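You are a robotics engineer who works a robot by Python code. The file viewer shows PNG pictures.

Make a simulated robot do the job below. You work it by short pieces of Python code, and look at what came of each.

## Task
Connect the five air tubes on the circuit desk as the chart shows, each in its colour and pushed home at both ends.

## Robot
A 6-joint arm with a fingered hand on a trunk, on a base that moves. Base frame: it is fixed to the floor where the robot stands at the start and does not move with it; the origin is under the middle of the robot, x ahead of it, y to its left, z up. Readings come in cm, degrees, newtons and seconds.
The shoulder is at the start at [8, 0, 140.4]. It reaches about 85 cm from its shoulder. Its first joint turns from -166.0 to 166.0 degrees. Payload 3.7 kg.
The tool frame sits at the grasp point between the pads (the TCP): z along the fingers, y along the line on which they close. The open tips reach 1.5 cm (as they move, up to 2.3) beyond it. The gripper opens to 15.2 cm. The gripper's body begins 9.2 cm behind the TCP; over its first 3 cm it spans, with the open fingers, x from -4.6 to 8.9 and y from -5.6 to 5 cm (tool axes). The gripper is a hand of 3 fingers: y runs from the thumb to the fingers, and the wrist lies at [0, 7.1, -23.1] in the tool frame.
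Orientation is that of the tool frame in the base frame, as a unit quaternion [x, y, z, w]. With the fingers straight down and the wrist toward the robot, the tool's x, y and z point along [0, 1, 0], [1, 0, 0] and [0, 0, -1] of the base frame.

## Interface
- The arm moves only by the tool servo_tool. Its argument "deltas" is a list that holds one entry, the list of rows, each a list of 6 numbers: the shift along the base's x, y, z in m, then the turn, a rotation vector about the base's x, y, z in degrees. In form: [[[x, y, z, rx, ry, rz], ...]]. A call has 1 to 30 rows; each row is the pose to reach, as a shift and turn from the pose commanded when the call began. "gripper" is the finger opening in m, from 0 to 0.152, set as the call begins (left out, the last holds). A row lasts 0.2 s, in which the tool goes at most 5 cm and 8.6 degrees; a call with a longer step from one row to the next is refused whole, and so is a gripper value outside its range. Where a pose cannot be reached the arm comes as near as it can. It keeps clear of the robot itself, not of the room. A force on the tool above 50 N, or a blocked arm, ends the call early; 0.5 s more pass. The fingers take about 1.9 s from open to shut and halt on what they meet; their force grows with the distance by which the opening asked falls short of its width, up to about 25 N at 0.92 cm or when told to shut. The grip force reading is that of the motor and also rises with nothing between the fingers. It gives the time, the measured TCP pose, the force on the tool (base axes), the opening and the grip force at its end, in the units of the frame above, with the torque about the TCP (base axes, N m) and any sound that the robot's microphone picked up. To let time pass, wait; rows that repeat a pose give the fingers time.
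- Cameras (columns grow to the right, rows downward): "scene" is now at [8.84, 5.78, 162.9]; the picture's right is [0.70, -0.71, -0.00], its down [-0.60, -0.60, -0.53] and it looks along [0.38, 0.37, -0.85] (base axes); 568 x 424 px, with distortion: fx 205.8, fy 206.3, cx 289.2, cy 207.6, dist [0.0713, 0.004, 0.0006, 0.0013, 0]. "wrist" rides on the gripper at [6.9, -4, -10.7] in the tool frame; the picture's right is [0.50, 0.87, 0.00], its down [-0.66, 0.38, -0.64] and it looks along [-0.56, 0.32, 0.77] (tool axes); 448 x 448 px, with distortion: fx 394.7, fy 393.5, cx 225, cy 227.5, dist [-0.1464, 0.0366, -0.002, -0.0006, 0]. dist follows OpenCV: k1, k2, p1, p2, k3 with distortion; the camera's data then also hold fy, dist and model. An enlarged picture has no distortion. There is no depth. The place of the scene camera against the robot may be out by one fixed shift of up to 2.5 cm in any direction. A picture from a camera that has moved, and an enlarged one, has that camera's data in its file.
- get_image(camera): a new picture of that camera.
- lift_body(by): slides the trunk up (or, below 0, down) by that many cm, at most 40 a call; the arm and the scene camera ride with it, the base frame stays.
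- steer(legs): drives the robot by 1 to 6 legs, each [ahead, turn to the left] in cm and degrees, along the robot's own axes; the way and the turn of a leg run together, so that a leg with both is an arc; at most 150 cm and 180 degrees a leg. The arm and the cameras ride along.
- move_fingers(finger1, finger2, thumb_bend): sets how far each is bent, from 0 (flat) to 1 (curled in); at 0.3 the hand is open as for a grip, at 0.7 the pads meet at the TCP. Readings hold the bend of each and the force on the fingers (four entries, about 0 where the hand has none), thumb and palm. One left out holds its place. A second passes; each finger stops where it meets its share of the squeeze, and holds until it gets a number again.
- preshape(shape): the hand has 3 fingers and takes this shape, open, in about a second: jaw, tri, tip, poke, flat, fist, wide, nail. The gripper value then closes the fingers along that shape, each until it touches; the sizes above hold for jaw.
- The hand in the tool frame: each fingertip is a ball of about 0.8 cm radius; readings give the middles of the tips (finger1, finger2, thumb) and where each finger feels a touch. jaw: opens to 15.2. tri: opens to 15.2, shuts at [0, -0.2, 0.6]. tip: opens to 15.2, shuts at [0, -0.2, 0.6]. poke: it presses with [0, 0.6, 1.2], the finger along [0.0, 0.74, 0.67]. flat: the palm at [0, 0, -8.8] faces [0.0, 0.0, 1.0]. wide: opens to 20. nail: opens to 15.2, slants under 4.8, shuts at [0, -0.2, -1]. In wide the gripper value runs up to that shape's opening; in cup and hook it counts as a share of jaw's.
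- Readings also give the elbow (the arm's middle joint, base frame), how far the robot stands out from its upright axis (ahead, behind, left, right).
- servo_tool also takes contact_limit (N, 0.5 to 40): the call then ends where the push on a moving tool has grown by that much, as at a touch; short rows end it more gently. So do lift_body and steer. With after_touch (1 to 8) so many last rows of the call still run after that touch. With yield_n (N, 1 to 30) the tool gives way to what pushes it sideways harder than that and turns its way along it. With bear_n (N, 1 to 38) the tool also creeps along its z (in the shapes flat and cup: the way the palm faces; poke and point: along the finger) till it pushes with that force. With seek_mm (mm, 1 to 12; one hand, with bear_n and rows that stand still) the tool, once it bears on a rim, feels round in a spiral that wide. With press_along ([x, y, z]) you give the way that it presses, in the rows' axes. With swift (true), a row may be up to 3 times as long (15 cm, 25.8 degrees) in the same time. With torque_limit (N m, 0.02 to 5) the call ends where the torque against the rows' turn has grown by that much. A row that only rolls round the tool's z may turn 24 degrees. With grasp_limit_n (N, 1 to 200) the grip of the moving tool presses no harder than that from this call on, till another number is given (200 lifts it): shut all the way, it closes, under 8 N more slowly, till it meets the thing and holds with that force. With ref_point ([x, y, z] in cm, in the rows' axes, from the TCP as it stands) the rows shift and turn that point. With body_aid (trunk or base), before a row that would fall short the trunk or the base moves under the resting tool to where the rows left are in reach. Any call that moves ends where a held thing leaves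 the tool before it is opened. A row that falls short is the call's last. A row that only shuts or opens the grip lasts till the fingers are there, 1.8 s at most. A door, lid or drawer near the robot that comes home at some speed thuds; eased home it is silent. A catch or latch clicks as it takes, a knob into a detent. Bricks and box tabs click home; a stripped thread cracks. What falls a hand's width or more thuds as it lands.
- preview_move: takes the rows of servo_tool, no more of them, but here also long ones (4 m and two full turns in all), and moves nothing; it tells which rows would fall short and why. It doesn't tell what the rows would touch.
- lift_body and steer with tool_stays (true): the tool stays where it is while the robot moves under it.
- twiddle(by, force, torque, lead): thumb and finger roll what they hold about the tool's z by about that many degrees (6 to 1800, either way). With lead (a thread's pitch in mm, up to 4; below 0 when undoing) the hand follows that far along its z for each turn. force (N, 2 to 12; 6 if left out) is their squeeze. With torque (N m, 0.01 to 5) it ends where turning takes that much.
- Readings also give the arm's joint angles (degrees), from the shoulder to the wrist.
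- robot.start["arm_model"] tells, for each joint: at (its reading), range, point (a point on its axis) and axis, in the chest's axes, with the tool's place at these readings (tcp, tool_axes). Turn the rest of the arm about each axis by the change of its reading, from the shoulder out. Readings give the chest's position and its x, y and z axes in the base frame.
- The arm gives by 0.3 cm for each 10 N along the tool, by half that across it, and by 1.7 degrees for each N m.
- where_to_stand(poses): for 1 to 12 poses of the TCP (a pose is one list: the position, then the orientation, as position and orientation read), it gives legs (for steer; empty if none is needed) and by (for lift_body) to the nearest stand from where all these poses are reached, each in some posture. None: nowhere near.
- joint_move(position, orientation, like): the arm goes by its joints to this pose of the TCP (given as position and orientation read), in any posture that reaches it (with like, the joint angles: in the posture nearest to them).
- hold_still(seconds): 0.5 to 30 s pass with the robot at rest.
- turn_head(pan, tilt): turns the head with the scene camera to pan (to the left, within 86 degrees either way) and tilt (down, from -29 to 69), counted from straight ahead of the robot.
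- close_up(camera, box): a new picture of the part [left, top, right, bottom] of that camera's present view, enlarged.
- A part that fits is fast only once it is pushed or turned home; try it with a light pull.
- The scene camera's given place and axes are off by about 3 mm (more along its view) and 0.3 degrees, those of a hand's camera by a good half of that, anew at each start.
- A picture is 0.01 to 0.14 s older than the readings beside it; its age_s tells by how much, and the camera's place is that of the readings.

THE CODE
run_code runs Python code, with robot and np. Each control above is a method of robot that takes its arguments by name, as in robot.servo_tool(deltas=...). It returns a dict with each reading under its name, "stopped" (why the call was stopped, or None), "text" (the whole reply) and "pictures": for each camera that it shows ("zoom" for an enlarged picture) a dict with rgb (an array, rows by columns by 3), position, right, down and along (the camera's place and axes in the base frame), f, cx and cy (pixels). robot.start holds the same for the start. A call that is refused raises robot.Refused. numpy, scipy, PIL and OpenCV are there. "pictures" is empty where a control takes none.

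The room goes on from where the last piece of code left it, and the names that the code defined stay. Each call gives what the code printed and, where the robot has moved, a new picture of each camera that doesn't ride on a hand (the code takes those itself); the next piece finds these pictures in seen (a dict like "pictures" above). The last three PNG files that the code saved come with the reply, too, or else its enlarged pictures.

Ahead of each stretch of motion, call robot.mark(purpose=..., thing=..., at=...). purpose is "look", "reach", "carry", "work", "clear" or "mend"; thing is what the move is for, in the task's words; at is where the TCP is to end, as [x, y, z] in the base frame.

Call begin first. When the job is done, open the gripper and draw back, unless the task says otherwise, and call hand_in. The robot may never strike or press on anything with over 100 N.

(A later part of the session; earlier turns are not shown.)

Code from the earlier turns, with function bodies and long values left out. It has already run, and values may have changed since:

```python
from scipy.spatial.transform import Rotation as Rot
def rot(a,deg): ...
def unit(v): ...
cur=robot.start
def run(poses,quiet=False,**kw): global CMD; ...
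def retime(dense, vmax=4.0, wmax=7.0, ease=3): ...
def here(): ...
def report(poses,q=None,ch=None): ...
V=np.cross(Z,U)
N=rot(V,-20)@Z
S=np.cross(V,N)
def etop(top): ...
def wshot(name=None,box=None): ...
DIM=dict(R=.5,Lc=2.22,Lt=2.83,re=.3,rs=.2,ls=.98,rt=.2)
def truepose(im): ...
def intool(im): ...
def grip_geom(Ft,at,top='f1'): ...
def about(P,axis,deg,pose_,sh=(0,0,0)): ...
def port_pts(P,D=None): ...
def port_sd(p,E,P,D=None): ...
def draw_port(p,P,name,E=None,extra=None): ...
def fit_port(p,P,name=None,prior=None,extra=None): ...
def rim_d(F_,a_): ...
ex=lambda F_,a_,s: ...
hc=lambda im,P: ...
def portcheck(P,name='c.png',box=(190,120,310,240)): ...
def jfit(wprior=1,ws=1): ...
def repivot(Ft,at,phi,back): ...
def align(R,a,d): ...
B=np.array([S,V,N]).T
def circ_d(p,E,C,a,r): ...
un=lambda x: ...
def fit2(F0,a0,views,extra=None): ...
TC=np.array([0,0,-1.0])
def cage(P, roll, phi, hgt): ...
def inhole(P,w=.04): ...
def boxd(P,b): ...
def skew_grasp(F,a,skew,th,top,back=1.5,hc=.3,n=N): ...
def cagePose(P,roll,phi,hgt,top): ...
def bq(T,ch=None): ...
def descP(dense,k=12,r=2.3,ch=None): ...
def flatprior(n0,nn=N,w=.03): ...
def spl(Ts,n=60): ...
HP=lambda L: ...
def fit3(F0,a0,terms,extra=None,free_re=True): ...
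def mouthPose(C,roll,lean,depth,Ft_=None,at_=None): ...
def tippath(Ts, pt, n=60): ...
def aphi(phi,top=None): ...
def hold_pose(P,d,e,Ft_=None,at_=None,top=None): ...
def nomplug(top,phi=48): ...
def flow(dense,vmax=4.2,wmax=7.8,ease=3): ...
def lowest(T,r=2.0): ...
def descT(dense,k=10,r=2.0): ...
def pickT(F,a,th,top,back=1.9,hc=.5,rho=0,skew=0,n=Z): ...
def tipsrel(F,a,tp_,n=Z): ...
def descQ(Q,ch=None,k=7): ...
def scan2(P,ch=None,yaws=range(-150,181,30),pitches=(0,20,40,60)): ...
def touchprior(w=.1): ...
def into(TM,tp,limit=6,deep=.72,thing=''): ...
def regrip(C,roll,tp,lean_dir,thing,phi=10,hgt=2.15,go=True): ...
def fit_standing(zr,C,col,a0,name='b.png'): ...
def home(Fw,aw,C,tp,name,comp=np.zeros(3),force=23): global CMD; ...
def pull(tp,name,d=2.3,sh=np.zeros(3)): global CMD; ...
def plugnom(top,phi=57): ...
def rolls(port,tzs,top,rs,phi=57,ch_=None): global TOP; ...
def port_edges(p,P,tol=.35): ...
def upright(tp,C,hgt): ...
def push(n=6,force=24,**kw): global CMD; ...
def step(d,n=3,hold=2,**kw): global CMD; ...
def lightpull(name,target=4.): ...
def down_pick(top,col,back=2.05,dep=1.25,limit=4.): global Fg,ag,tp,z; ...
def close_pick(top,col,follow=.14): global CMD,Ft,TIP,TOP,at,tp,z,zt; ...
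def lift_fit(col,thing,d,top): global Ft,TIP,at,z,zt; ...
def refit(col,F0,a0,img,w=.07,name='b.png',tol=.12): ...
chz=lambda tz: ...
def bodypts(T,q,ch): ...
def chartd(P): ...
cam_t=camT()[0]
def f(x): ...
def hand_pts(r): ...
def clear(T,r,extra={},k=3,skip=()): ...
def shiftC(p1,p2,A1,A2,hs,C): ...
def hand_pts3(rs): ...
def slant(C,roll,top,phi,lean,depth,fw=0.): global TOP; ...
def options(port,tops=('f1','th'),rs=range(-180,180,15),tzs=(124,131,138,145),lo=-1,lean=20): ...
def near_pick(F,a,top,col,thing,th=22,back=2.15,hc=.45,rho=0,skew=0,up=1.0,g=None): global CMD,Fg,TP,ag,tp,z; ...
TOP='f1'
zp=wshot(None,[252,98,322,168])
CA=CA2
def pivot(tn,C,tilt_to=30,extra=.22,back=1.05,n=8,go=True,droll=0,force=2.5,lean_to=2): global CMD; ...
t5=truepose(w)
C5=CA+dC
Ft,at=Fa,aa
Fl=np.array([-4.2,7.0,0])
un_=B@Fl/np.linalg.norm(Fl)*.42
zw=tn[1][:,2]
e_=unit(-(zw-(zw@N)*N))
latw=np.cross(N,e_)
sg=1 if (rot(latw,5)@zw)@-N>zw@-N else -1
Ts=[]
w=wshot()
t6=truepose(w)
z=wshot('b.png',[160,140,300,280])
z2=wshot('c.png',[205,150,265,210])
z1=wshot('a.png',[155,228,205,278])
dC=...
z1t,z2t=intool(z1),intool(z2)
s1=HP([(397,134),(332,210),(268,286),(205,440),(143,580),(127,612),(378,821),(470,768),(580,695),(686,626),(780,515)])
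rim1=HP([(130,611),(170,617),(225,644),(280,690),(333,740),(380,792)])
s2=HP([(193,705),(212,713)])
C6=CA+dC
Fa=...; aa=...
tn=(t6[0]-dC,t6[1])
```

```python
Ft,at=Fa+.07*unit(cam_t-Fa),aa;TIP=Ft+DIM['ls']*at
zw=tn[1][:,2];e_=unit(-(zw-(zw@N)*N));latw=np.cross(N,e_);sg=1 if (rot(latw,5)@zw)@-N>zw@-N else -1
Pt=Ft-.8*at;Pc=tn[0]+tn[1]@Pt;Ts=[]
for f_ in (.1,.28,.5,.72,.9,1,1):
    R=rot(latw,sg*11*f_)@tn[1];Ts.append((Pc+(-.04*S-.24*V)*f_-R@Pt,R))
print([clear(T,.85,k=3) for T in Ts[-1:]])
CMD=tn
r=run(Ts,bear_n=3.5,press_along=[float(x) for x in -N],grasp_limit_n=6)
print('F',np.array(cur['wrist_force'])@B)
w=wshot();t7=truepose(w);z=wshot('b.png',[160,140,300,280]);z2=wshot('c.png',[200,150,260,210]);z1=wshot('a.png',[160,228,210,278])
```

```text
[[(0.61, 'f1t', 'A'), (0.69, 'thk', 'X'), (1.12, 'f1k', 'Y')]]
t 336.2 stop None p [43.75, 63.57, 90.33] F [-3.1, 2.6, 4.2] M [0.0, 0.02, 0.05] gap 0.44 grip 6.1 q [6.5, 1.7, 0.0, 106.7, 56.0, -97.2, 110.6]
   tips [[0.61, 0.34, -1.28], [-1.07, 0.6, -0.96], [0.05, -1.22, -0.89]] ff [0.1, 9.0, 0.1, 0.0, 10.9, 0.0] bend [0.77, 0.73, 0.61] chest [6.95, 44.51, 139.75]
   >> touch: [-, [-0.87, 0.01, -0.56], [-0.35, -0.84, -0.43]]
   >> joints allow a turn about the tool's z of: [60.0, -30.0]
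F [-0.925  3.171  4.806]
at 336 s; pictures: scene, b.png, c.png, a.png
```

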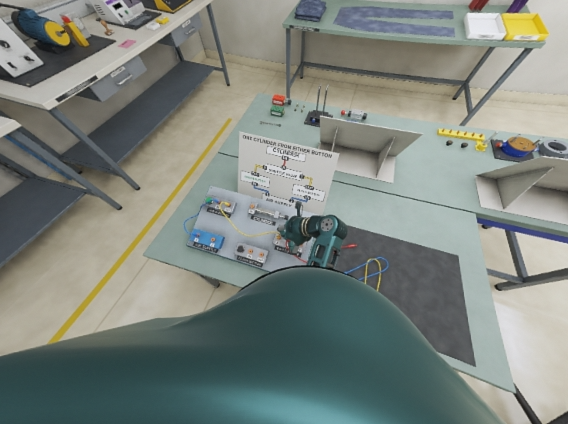

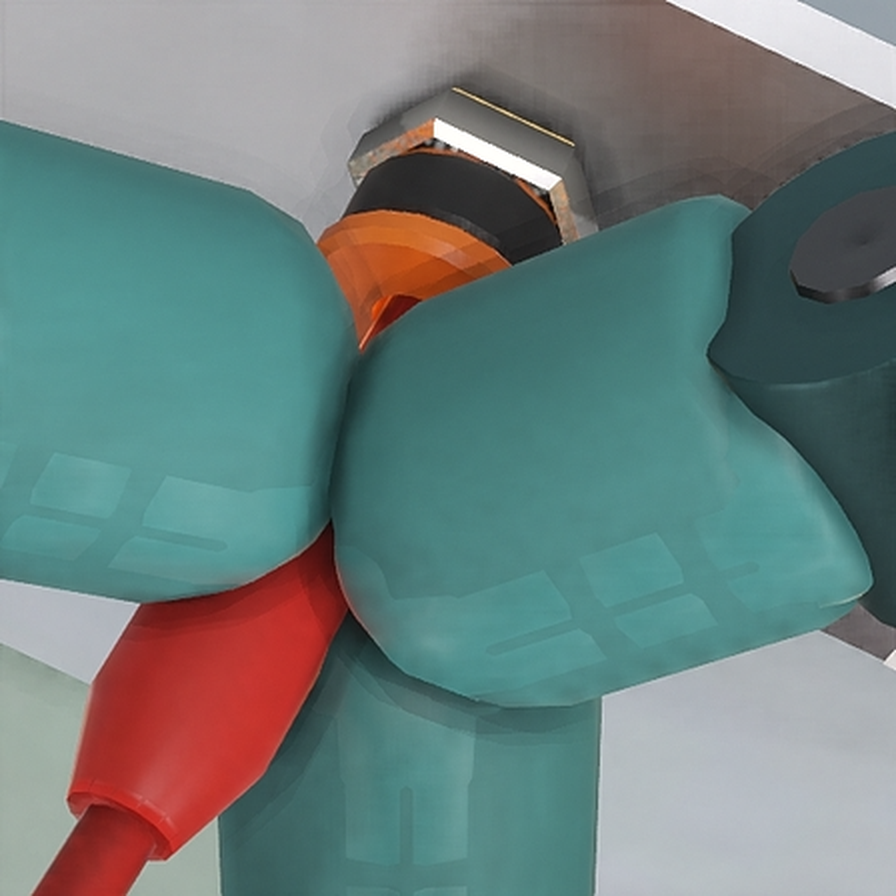

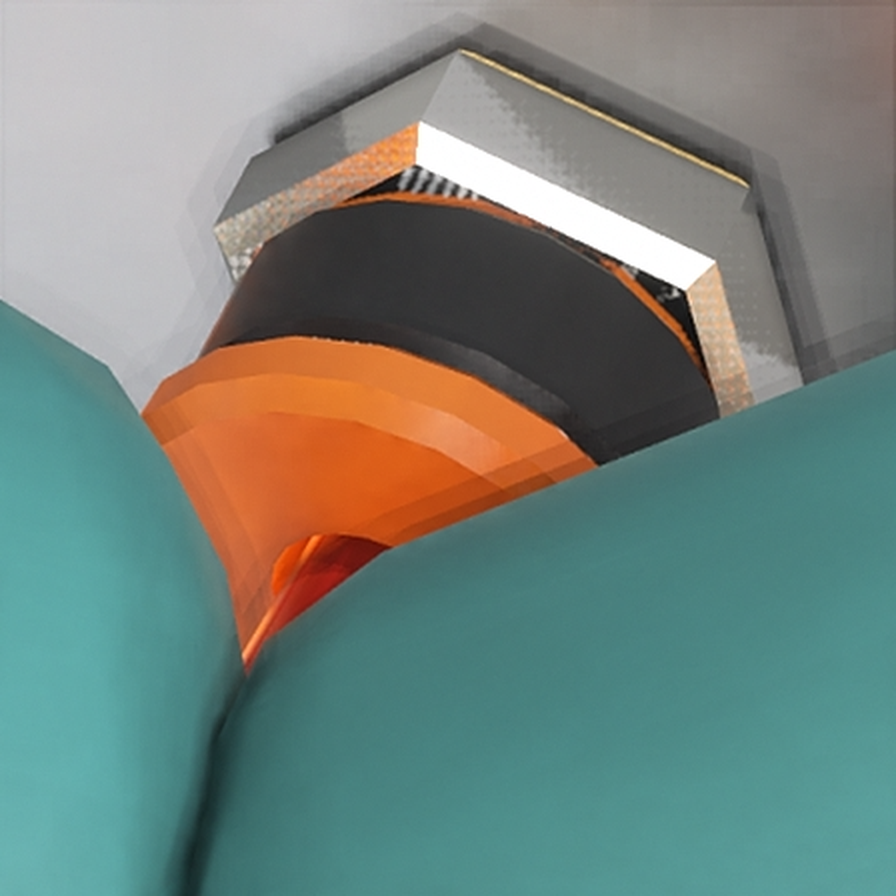

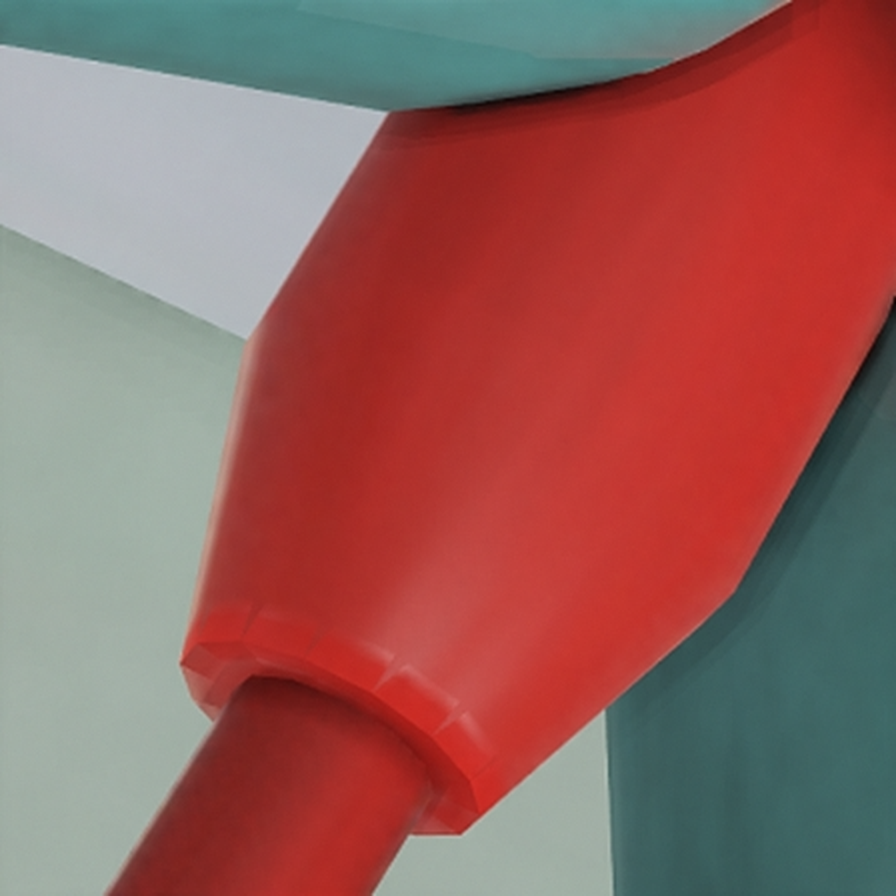

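```python
dC=shiftC(zp,z2,[(347,170),(303,231),(483,174),(474,210),(719,329),(691,351),(529,108),(761,262)],[(251,158),(213,228),(419,121),(416,166),(716,262),(685,292),(462,50),(748,184)],[-1.3,-.98,-.98,-.88,-.98,-.88,-1.3,-1.3],CA)
z1t,z2t=intool(z1),intool(z2)
s1=HP([(389,113),(320,225),(247,345),(215,500),(190,630),(179,663),(463,834),(560,748),(650,668),(738,592),(790,500)])
rim1=HP([(185,662),(238,640),(305,654),(375,690),(437,735),(470,783)])
s2=HP([(312,538),(280,592),(243,655)])
C7=CA+dC
Fa,aa=fit3(np.array([-.2,-.2,.05]),aphi(28,'f1'),[(z1t,s1,1.5,'s'),(z2t,s2,1.5,'s'),(z1t,rim1,3,'c')],lambda F_,a_:inhole(C7,.05)(t7[0]+t7[1]@F_,t7[1]@a_));grip_geom(Fa,aa,'f1')
print('tip',(t7[0]+t7[1]@(Fa+DIM['ls']*aa)-C7)@B,'axis',t7[1]@aa@B,'ray',unit(C7-z['position'])@B);draw_port(z,C7,'a.png',None,(t7[0]+t7[1]@Fa,t7[1]@aa))
tn=(t7[0]-dC,t7[1]);print(clear(tn,.75,k=4),[np.round((tn[0]+tn[1]@np.array(x)-CA)@B,2) for x in cur['fingertips']])
```

```text
[-0.2  0.1  0.3  0.1  1.2  0.6 -0.4 -0.4 -0.4 -0.3  1.1  0.3 -3.6 -0.6  0.   0.2 -0.6  0.3 -0.1  0.7  0.1  1.  -0.5 -1.1  0.4  0.1 -1.6] shift [-0.016  0.003 -0.201]
[-1.4 -1.4  0.3  0.3 -0.3  1.1 -0.3 -1.  -1.3  0.6  0.8  0.3  0.2  0.  -0.6 -0.4  0.  -0.2  0.1 -0.6 -0.8 -1.  -0.5  0. ] sd [0.034 0.05  0.016 0.024 0.008]
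plug in tool [-0.225 -0.234  0.139] [0.416 0.235 0.879] phi 28.5 lat -0.09 yaw -0.2
   f1 (fwd,lat,up) [-0.765  0.074  1.566]
   f2 (fwd,lat,up) [-1.121  1.14   0.251]
   th (fwd,lat,up) [-1.022 -0.996  0.266]
   touch f2 [-0.825  0.531 -0.048]
   touch th [-0.695 -0.465 -0.09 ]
tip [-0.024 -0.004 -0.288] axis [ 0.031 -0.056 -0.998] ray [-0.79   0.033 -0.612]
[(0.69, 'f1t', 'A'), (0.74, 'thk', 'X'), (1.3, 'f1k', 'Y'), (1.76, 'f1k', 'shu')] [array([ 1.03, -1.02,  1.53]), array([-0.67, -0.9 ,  1.83]), array([0.78, 0.66, 1.68])]
at 336 s; pictures: a.png
```

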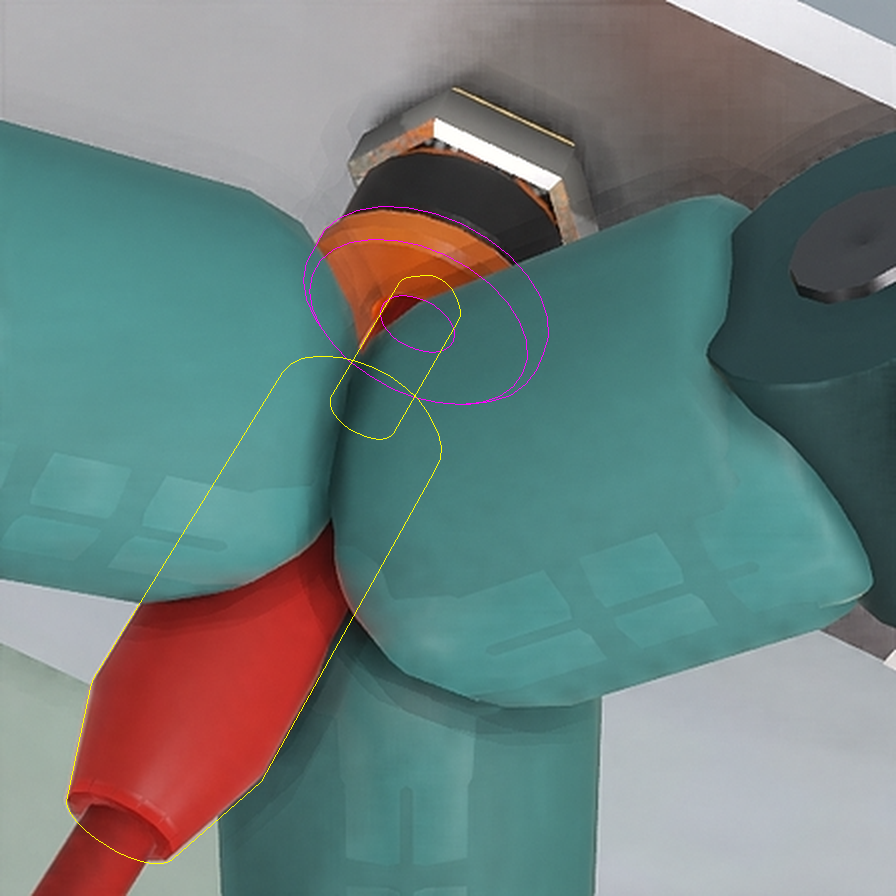

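```python
Ft,at=Fa,aa;TIP=Ft+DIM['ls']*at
def push_home(tn,C,name,over=1.3,kS=12.,kV=18.,relax=.8,force=22,n=7):
    global CMD
    a_w=tn[1]@at;rvv=Rot.from_matrix(align(np.eye(3),a_w,-N)).as_rotvec()*over
    Fd=np.array(cur['wrist_force'])@B;sh=relax*(Fd[0]/kS*S+Fd[1]/kV*V);print('turn',np.degrees(rvv)@B,'shift',sh@B)
    Ts=[];piv=C-.2*N
    for f_ in [.4,.8]+[1]*(n-2):
        Q_=Rot.from_rotvec(rvv*f_).as_matrix();Ts.append((piv+Q_@(tn[0]-piv)+sh*f_,Q_@tn[1]))
    robot.mark(purpose='work',thing='push '+name+' home',at=[float(x) for x in tn[0]-.65*N])
    CMD=tn;r=run(Ts,bear_n=force,press_along=[float(x) for x in -N],grasp_limit_n=25)
    print('F',np.array(cur['wrist_force'])@B,'heard',cur.get('heard'));return r
r=push_home(tn,CA,'red tube plug in shuttle valve A')
w=wshot();t8=truepose(w);z=wshot('b.png',[160,140,300,280]);z2=wshot('c.png',[200,150,260,210]);z1=wshot('a.png',[160,228,210,278]);print((t8[0]-t7[0])@B)
```

```text
turn [ 4.188  2.281 -0.   ] shift [-0.062  0.141  0.   ]
t 338.0 stop None p [43.77, 63.73, 89.63] F [-10.5, 1.9, 14.3] M [0.07, 0.08, 0.05] gap 0.41 grip 25.3 q [8.6, 3.8, 0.0, 100.4, 60.5, -98.7, 108.1]
   tips [[0.16, 0.16, -1.63], [-1.15, 0.59, -1.03], [0.05, -1.22, -0.89]] ff [26.9, 22.6, 0.0, 0.1, 27.4, 0.0] bend [0.79, 0.73, 0.61] chest [6.97, 44.54, 139.74]
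   >> mean force: [-10.11, 2.28, 14.73]
   >> touch: [[-0.36, -0.34, -0.96], [-0.89, -0.02, -0.45], [-0.42, -0.66, -0.48]]
   >> joints allow a turn about the tool's z of: [60.0, -30.0]
F [-4.414  3.976 16.824] heard None
[-0.236 -0.069 -0.458]
at 338 s; pictures: scene, b.png, c.png, a.png
```

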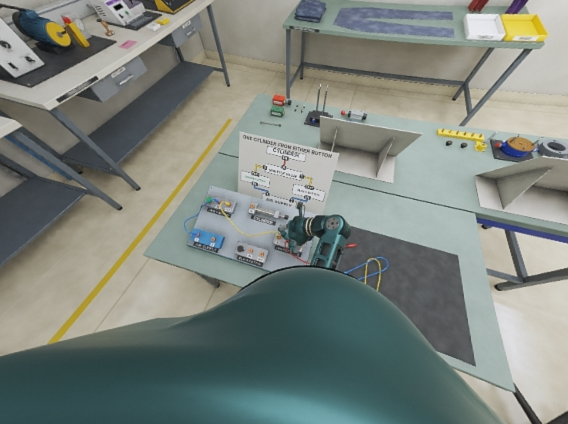

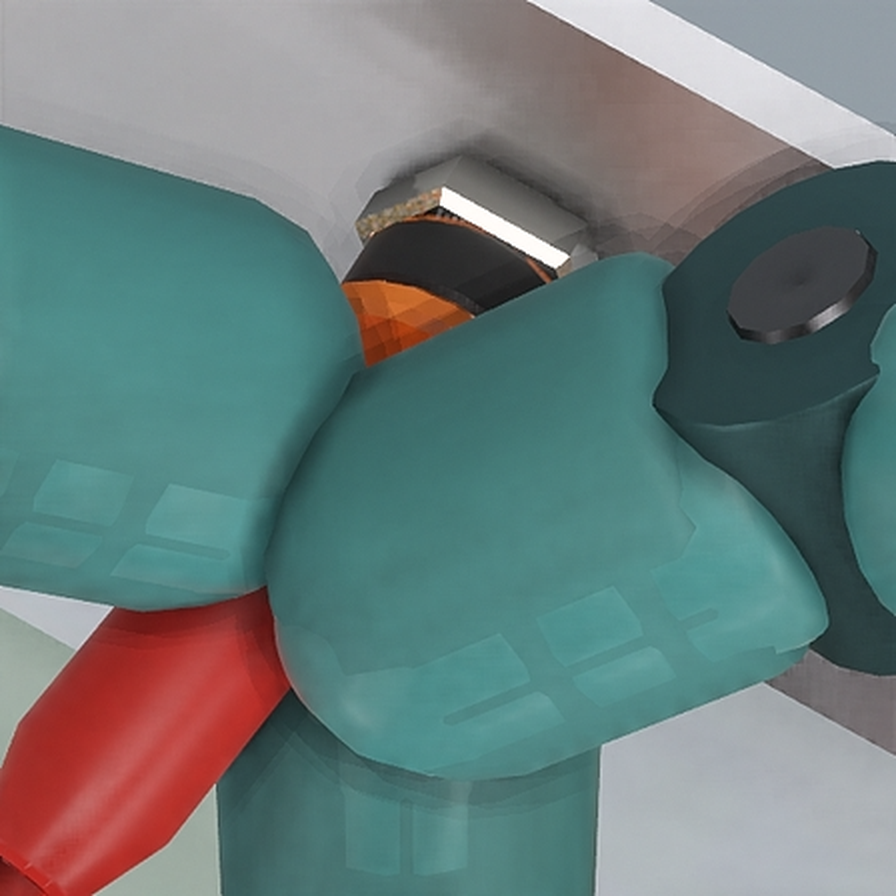

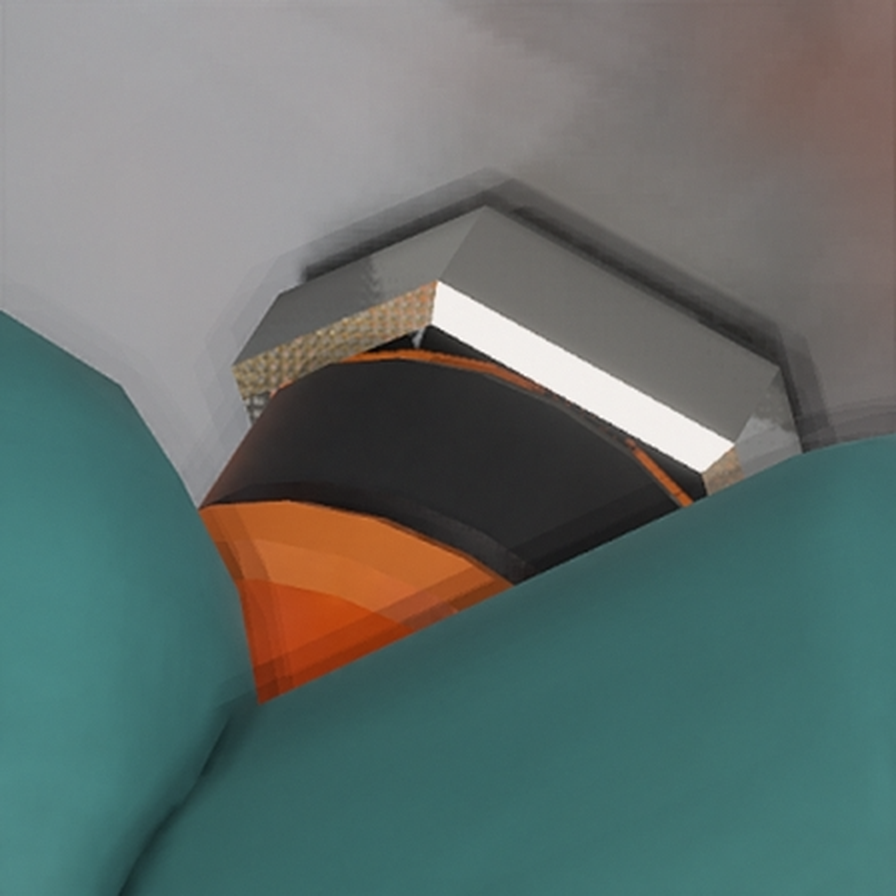

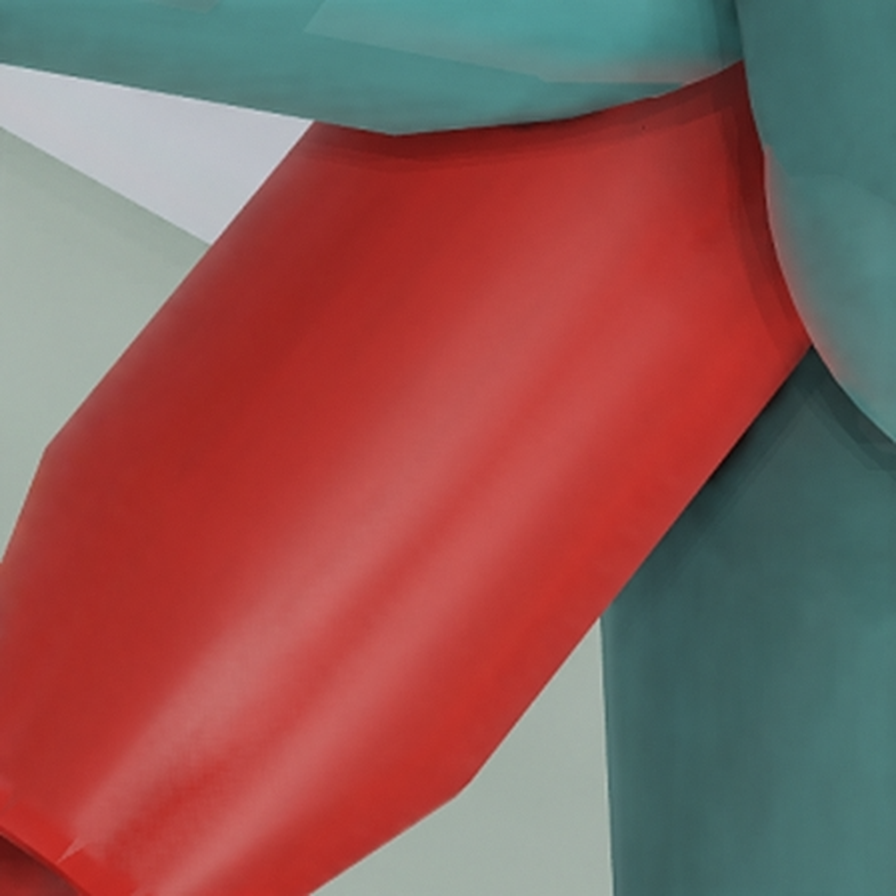

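```python
dC=shiftC(zp,z2,[(347,170),(303,231),(483,174),(474,210),(719,329),(691,351),(529,108),(761,262)],[(278,295),(233,366),(438,280),(432,323),(734,445),(703,474),(487,204),(779,370)],[-1.3,-.98,-.98,-.88,-.98,-.88,-1.3,-1.3],CA)
z3=wshot('c.png',[148,245,198,295]);z1t,z3t=intool(z1),intool(z3)
s1=HP([(312,121),(210,245),(120,355),(46,450),(22,512),(310,894),(400,836),(465,790),(530,706),(600,618)])
C8=CA+dC
```

```text
[ 0.7  0.1 -0.6  0.3 -0.1  0.3 -0.4  0.1  1.2 -0.2  1.8 -0.8 -0.9  0.5 -0.9 -0.5 -0.4 -0.2 -0.4  0.   0.   0.6 -0.3  1.1 -0.  -1.8 -0.2] shift [-0.051 -0.212 -0.011]
at 338 s; pictures: c.png
```

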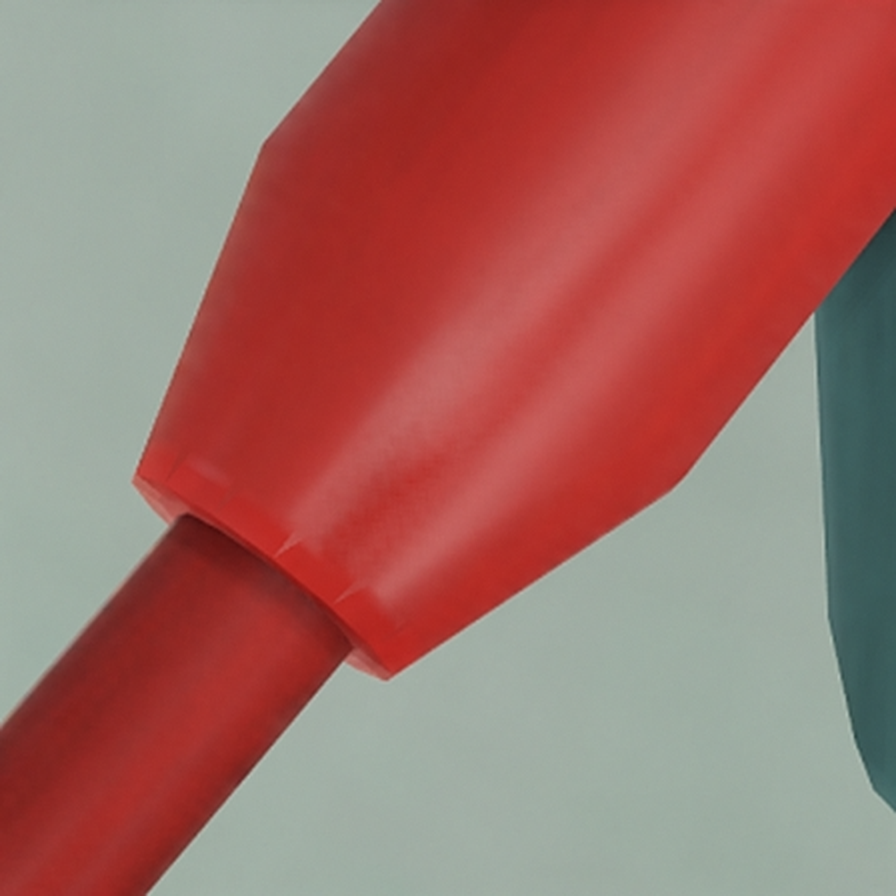

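```python
s3=HP([(380,3),(262,146),(200,308),(145,452),(132,481),(388,681),(480,618),(580,552),(683,484),(815,315)])
rim3=HP([(134,481),(172,488),(222,517),(275,555),(335,603),(380,655)])
Fa,aa=fit3(np.array([-.3,-.3,-.1]),aphi(44,'f1'),[(z1t,s1,1.5,'s'),(z3t,s3,1.5,'s'),(z3t,rim3,3,'c')],lambda F_,a_:inhole(C8,.05)(t8[0]+t8[1]@F_,t8[1]@a_));grip_geom(Fa,aa,'f1')
print('tip',(t8[0]+t8[1]@(Fa+DIM['ls']*aa)-C8)@B,'axis',t8[1]@aa@B);draw_port(z,C8,'a.png',None,(t8[0]+t8[1]@Fa,t8[1]@aa))
tn=(t8[0]-dC,t8[1]);print(clear(tn,.3,k=4),[np.round((tn[0]+tn[1]@np.array(x)-CA)@B,2) for x in cur['fingertips']])
```

```text
[ 0.1  0.4  0.5 -0.4 -0.5 -0.7  0.2 -0.2 -0.9 -0.4 -0.5 -0.1 -0.4 -0.6  0.9  0.7 -0.6 -0.   0.7  0.5  0.1 -0.1  0.3  0.4  0.6 -0.4 -0.4 -1.3 -0.4  0.4] sd [0.013 0.048 0.021 0.022 0.009]
plug in tool [-0.283 -0.276 -0.261] [0.612 0.316 0.725] phi 43.5 lat -0.10 yaw -1.9
   f1 (fwd,lat,up) [-0.584  0.095  1.383]
   f2 (fwd,lat,up) [-0.815  1.148  0.334]
   th (fwd,lat,up) [-0.551 -1.011  0.269]
   touch f1 [-0.574 -0.048  0.408]
   touch f2 [-0.428  0.516 -0.142]
   touch th [-0.364 -0.274 -0.083]
tip [ 0.042 -0.02  -0.497] axis [ 0.201 -0.13  -0.971]
[(0.15, 'f1t', 'A'), (1.01, 'f1k', 'shu'), (1.05, 'thk', 'X'), (1.08, 'f1k', 'Y')] [array([ 0.63, -0.82,  1.32]), array([-0.87, -0.85,  1.25]), array([0.62, 0.73, 1.08])]
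at 338 s; pictures: a.png
```

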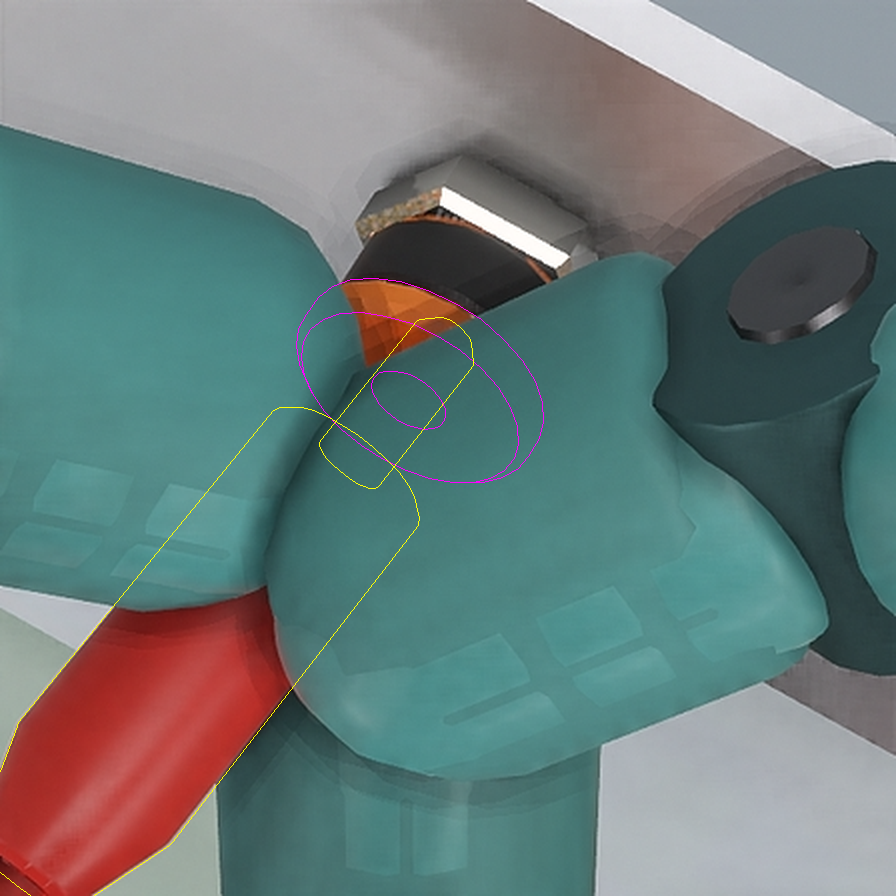

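```python
Ft,at=Fa,aa;TIP=Ft+DIM['ls']*at
def regrip2(tn,C,roll,lean_dir,thing,g=.019,rr=1.8,hgt=2.1,go=True,kN=20.,kS=14.,kV=18.):
    global CMD
    Fd=np.array(cur['wrist_force'])@B;cmd=(tn[0]-Fd[2]/kN*N-Fd[0]/kS*S-Fd[1]/kV*V,tn[1])
    T1=cagePose(C+.35*lean_dir,roll,0,hgt,TOP);T0=(tn[0]+.45*N,tn[1])
    path=[(tn[0]-.1*N,tn[1]),(tn[0]+.2*N,tn[1])]+retime(tippath([(tn[0]+.2*N,tn[1]),(tn[0]+.6*N,tn[1]),T1],TC,30),.7,7,1);report(path)
    ap_=unit(-N-.22*lean_dir);Fp_=C+.47*N+.12*lean_dir
    tips0=np.array([rr*etop(k)+TC for k in ('f1','f2','th')])
    print('least tip distance',[round(min(np.linalg.norm(np.cross(t-Fp_,ap_)) for t in p+tips0@R.T),2) for p,R in path]);print([clear(T,rr,k=2) for T in path[1::2]])
    if not go: return
    robot.mark(purpose='reach',thing=thing,at=[float(x) for x in T1[0]]);CMD=cmd
    return run(path,gripper=g)
ld=unit(-(tn[1]@at-(tn[1]@at@N)*N))
regrip2(tn,CA,-85,ld,'red tube plug standing in A',go=False)
```

```text
12 rows; qmin [-20. -17. 101.   4. -99. 108.] qmax [  8.   4. 124.  61. -50. 162.] end [-20. -17. 124.   4. -50. 162.] maxstep 12.8
least tip distance [np.float64(1.48), np.float64(1.49), np.float64(1.5), np.float64(1.54), np.float64(1.44), np.float64(1.35), np.float64(1.3), np.float64(1.3), np.float64(1.33), np.float64(1.42), np.float64(1.56), np.float64(1.63)]
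[[(0.06, 'thk', 'X'), (0.28, 'f1t', 'A')], [(0.46, 'thk', 'X'), (0.71, 'f1t', 'A')], [(0.39, 'thk', 'X'), (1.03, 'f1k', 'Y')], [(0.69, 'thk', 'X'), (1.32, 'f1t', 'A')], [(1.01, 'thk', 'X'), (1.54, 'f1t', 'A')], [(1.13, 'thk', 'X'), (1.63, 'tht', 'A')]]
at 338 s; pictures: none, as the robot has not moved
```

```python
def regrip2(tn,C,roll,lean_dir,thing,g1=.0135,g=.021,rr=1.9,hgt=2.1,go=True,kN=20.,kS=14.,kV=18.,off=.35):
    global CMD
    Fd=np.array(cur['wrist_force'])@B;cmd=(tn[0]-Fd[2]/kN*N-Fd[0]/kS*S-Fd[1]/kV*V,tn[1])
    T1=cagePose(C+off*lean_dir,roll,0,hgt,TOP)
    sw=retime(tippath([(tn[0]+.2*N,tn[1]),(tn[0]+.6*N,tn[1]),T1],TC,30),.7,7,1)
    p1=[(tn[0]-.15*N,tn[1]),(tn[0]+.15*N,tn[1])]+sw[:3];p2=sw[3:]+[sw[-1]];report(p1+p2)
    print([clear(T,1.5,k=2) for T in p1[1::2]],[clear(T,rr,k=2) for T in p2[::2]])
    if not go: return
    robot.mark(purpose='reach',thing=thing,at=[float(x) for x in T1[0]]);CMD=cmd
    run(p1,gripper=g1);return run(p2,gripper=g)
r=regrip2(tn,CA,-85,ld,'red tube plug standing in A')
w=wshot('a.png');tp=truepose(w);zr=wshot('c.png',[170,120,300,290])
```

```text
13 rows; qmin [-20. -17. 100.   4. -99. 108.] qmax [  8.   4. 124.  61. -50. 162.] end [-20. -17. 124.   4. -50. 162.] maxstep 12.8
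[[(0.09, 'f1t', 'A'), (0.2, 'thk', 'X')], [(0.52, 'thk', 'X'), (0.67, 'f1t', 'A')]] [[(0.42, 'thk', 'X'), (1.03, 'f1k', 'Y')], [(0.71, 'thk', 'X'), (1.34, 'f1t', 'A')], [(1.03, 'thk', 'X'), (1.58, 'f1t', 'A')], [(1.15, 'thk', 'X'), (1.66, 'tht', 'A')]]
t 339.6 stop None p [43.17, 63.53, 90.64] F [0.9, 0.3, 0.5] M [0.03, 0.02, -0.01] gap 1.4 grip 0.1 q [7.0, -3.0, 0.0, 111.8, 55.5, -90.0, 115.0]
   tips [[1.25, 0.63, -1.02], [-1.38, 0.81, -0.99], [-0.03, -1.55, -1.03]] ff [0.1, 0.2, 0.0, 0.1, 0.0, 0.1] bend [0.73, 0.72, 0.58] chest [7.24, 44.44, 139.88]
   >> joints allow a turn about the tool's z of: [50.0, -40.0]
t 341.4 stop None p [42.99, 63.77, 90.71] F [-0.3, -1.4, 0.1] M [0.01, 0.02, -0.01] gap 2.01 grip 0.1 q [-20.4, -17.6, 0.0, 124.7, 2.8, -49.9, 163.5]
   tips [[1.6, 0.93, -1.06], [-1.6, 0.87, -1.01], [0.06, -1.8, -0.94]] ff [0.1, 0.0, 0.0, 0.0, 0.0, 0.2] bend [0.71, 0.71, 0.57] chest [7.21, 44.44, 139.88]
   >> joints allow a turn about the tool's z of: [0.0, -90.0]
at 343 s; pictures: scene, a.png, c.png
```

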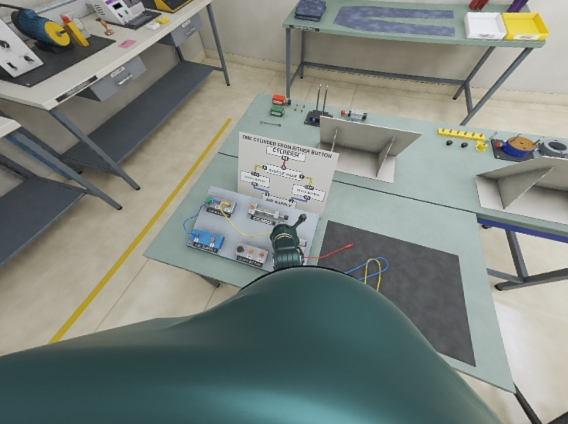

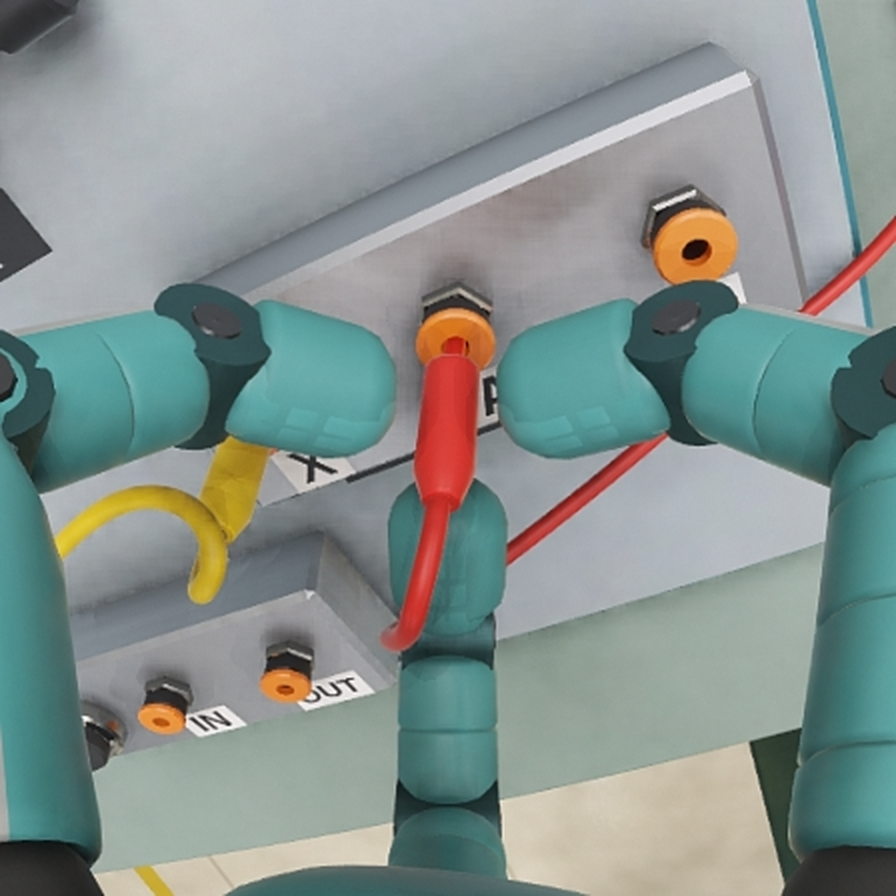

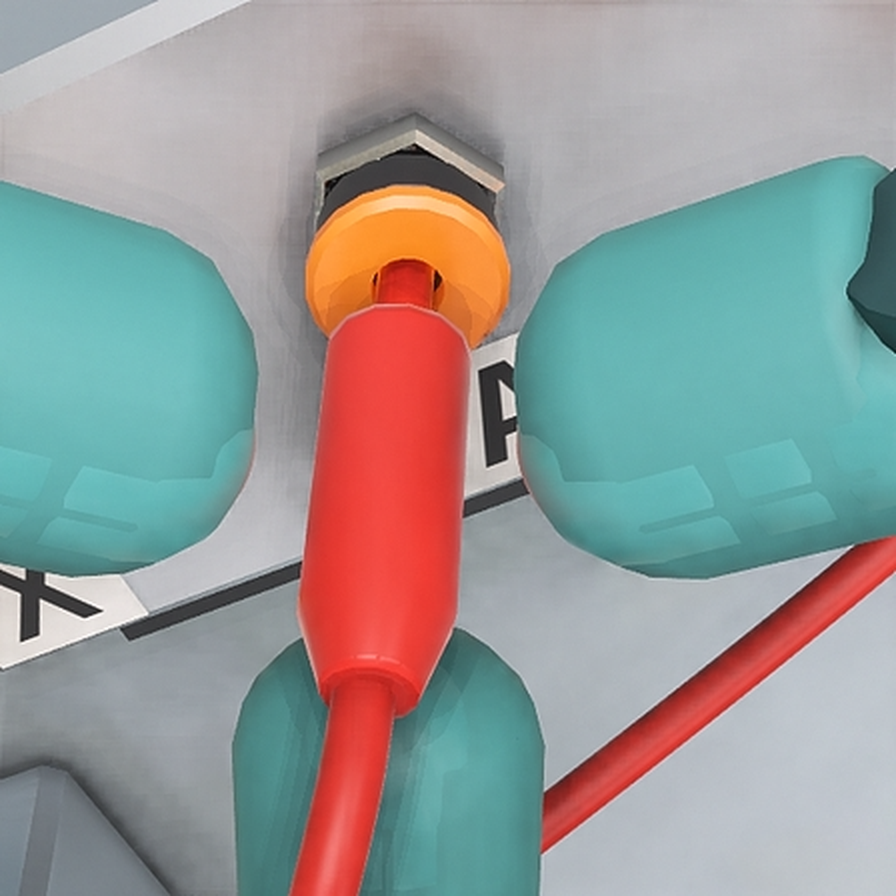

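```python
Cq=fit_port(zr,CA,None,prior=.12)
Fw,aw=fit_standing(zr,Cq,'r',-N-.2*ld)
print('cage centre',(tp[0]+tp[1]@TC-Cq)@B,'hand z',tp[1][:,2]@B,'cmd-true',(here()[0]-tp[0])@B)
```

```text
port [43.803 63.748 89.749] moved [ 0.086 -0.115 -0.019] n 213 rms 0.40 sd 0.038
standing: free tip [-0.183  0.083 -0.815] | tip [-0.071  0.027 -0.742] axis [ 0.226 -0.184 -0.957] med 0.39
cage centre [-0.447  0.291  2.111] hand z [-0.003 -0.003 -1.   ] cmd-true [0.106 0.033 0.027]
at 343 s; pictures: b.png
```

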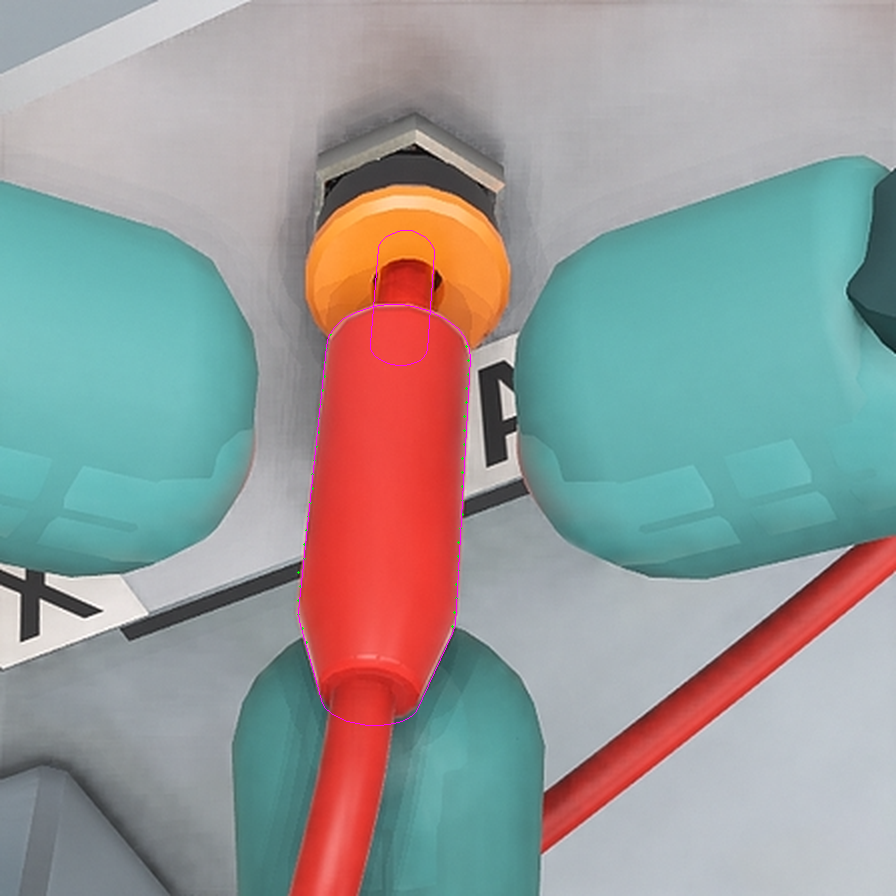

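```python
def cage_close(tp,C,hgt=1.9):
    global CMD
    T=cagePose(C,0,0,hgt,TOP);R=align(np.eye(3),tp[1][:,2],-N)@tp[1];T=(C+hgt*N-R@TC,R);d=T[0]-tp[0];dn=(d@N)*N
    CMD=tp;r=run([(tp[0]+dn*g+(d-dn)*f,T[1]) for f,g in ((.1,.7),(.3,1),(.6,1),(.9,1),(1,1),(1,1))],gripper=0.0,grasp_limit_n=25)
    print('F',np.array(cur['wrist_force'])@B);return r
r=cage_close(tp,Cq)
w=wshot();t2=truepose(w);z=wshot('a.png',[175,140,285,280])
print('cage centre',(t2[0]+t2[1]@TC-Cq)@B)
```

```text
t 347.2 stop None p [43.42, 63.6, 90.54] F [-2.6, -1.3, 0.4] M [-0.01, 0.05, 0.01] gap 0.48 grip 22.3 q [-19.0, -17.3, 0.0, 124.1, 4.5, -49.5, 161.5]
   tips [[0.8, 0.5, -1.02], [-1.12, 0.62, -1.03], [0.0, -1.03, -1.06]] ff [13.0, 18.5, 0.0, 0.0, 17.5, 0.0] bend [0.75, 0.73, 0.91] chest [7.08, 44.5, 139.66]
   >> touch: [[0.28, 0.14, -0.38], [-0.56, 0.27, -0.71], [-0.18, -0.56, -0.91]]
   >> joints allow a turn about the tool's z of: [0.0, -90.0]
F [-2.502 -0.75   1.336]
cage centre [0.056 0.041 2.054]
at 347 s; pictures: scene, a.png
```

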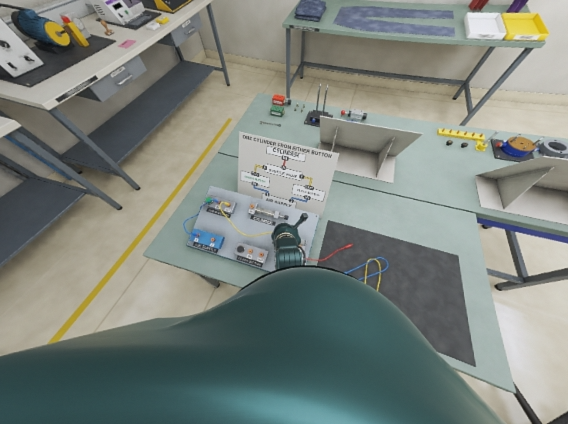

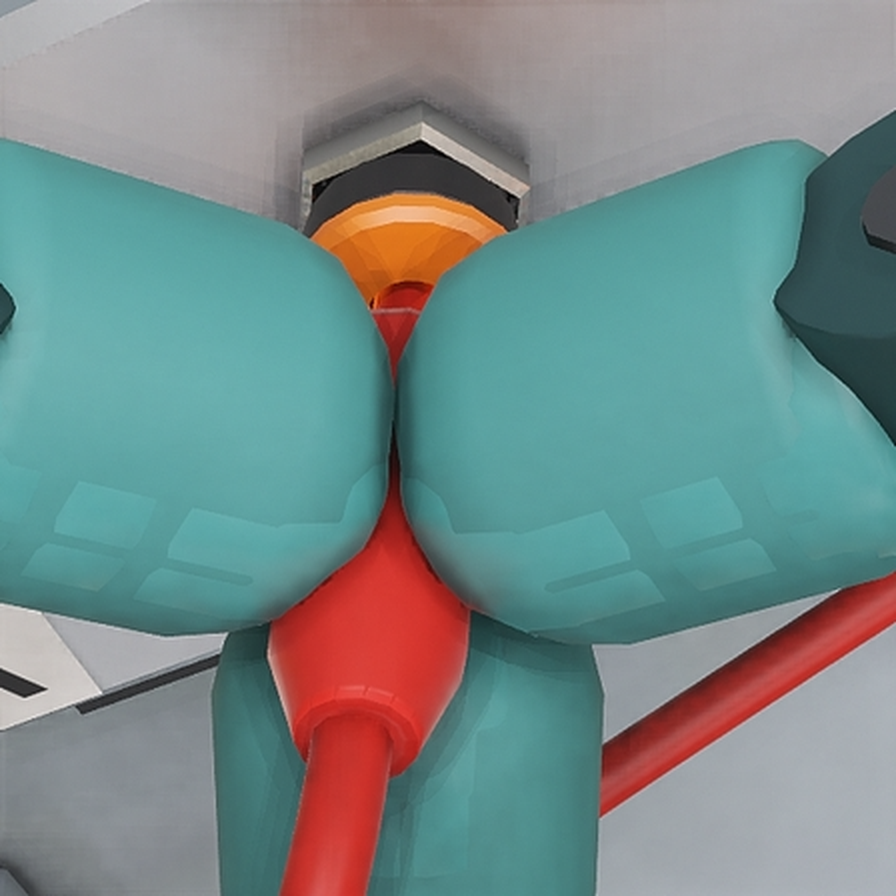

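```python
zt=intool(z);Cq2=fit_port(z,Cq,None,prior=.05)
s0=HP([(269,622),(271,650),(282,700),(296,752),(469,610),(467,650),(450,700),(421,758),(375,309),(395,308),(417,310),(381,295),(431,297)])
rim=HP([(297,730),(312,708),(345,698),(385,704),(412,722),(420,745)])
Fa,aa=fit3(np.array([0,0,.5]),unit(np.array([.1,-.05,1])),[(zt,s0,.7,'s'),(zt,rim,1.5,'c')],lambda F_,a_:inhole(Cq2,.04)(t2[0]+t2[1]@F_,t2[1]@a_));print(Fa,aa)
print('tip',(t2[0]+t2[1]@(Fa+DIM['ls']*aa)-Cq2)@B,'axis',t2[1]@aa@B);draw_port(z,Cq2,'a.png',None,(t2[0]+t2[1]@Fa,t2[1]@aa))
```

```text
port [43.802 63.87  89.761] moved [-0.002  0.122  0.012] n 104 rms 0.45 sd 0.052
[  2.2  -1.7  -0.5   0.6  -1.2  -0.4  -0.3   2.2  -0.3 -14.4 -18.7  -3.2  -9.7  -0.7   0.1  -0.    0.1   0.4   0.    0.8  -1.4  -0.6   0.4] sd [0.074 0.034 0.015 0.038 0.015]
[-0.159 -0.04   0.479] [0.058 0.046 0.997]
tip [-0.023  0.003 -0.386] axis [-0.002 -0.075 -0.997]
at 347 s; pictures: a.png
```

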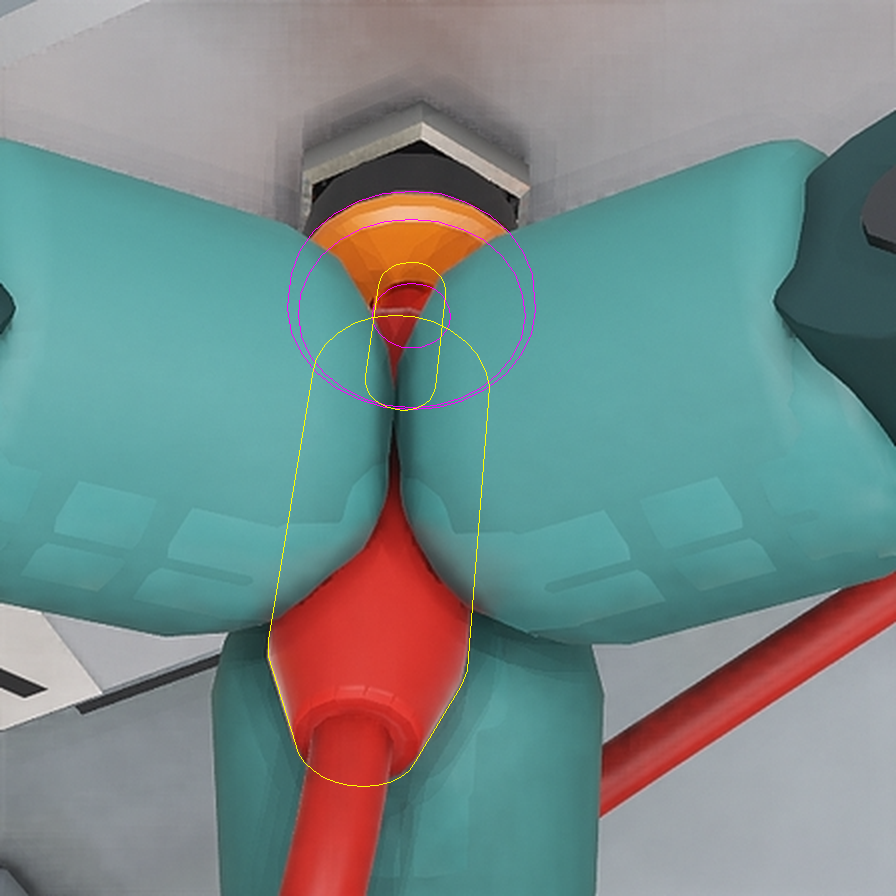

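```python
Ft,at=Fa,aa;TIP=Ft+DIM['ls']*at
r=push_home(t2,Cq2,'red tube plug in shuttle valve A',over=1.0,relax=.5,force=24)
w=wshot();t3=truepose(w);z=wshot('a.png',[175,140,285,280]);print((t3[0]-t2[0])@B)
```

```text
turn [ 4.273 -0.094 -0.   ] shift [-0.104 -0.021  0.   ]
t 348.8 stop None p [43.66, 63.55, 90.01] F [-10.9, -4.3, 20.9] M [-0.02, 0.12, 0.03] gap 0.63 grip 24.3 q [-13.1, -17.8, 0.0, 121.6, 16.9, -45.9, 151.9]
   tips [[0.84, 0.47, -1.09], [-1.11, 0.6, -1.14], [0.06, -0.99, -1.09]] ff [26.3, 30.5, 0.0, 0.1, 29.0, 0.0] bend [0.75, 0.74, 0.92] chest [6.69, 44.29, 139.81]
   >> mean force: [-8.5, -3.36, 15.3]
   >> touch: [[0.2, 0.26, -0.36], [-0.67, 0.25, -0.56], [-0.23, -0.55, -0.67]]
   >> joints allow a turn about the tool's z of: [10.0, -100.0]
   >> heard: snap
F [-3.698 -2.016 23.587] heard snap
[-0.156 -0.178 -0.677]
at 349 s; pictures: scene, a.png
```

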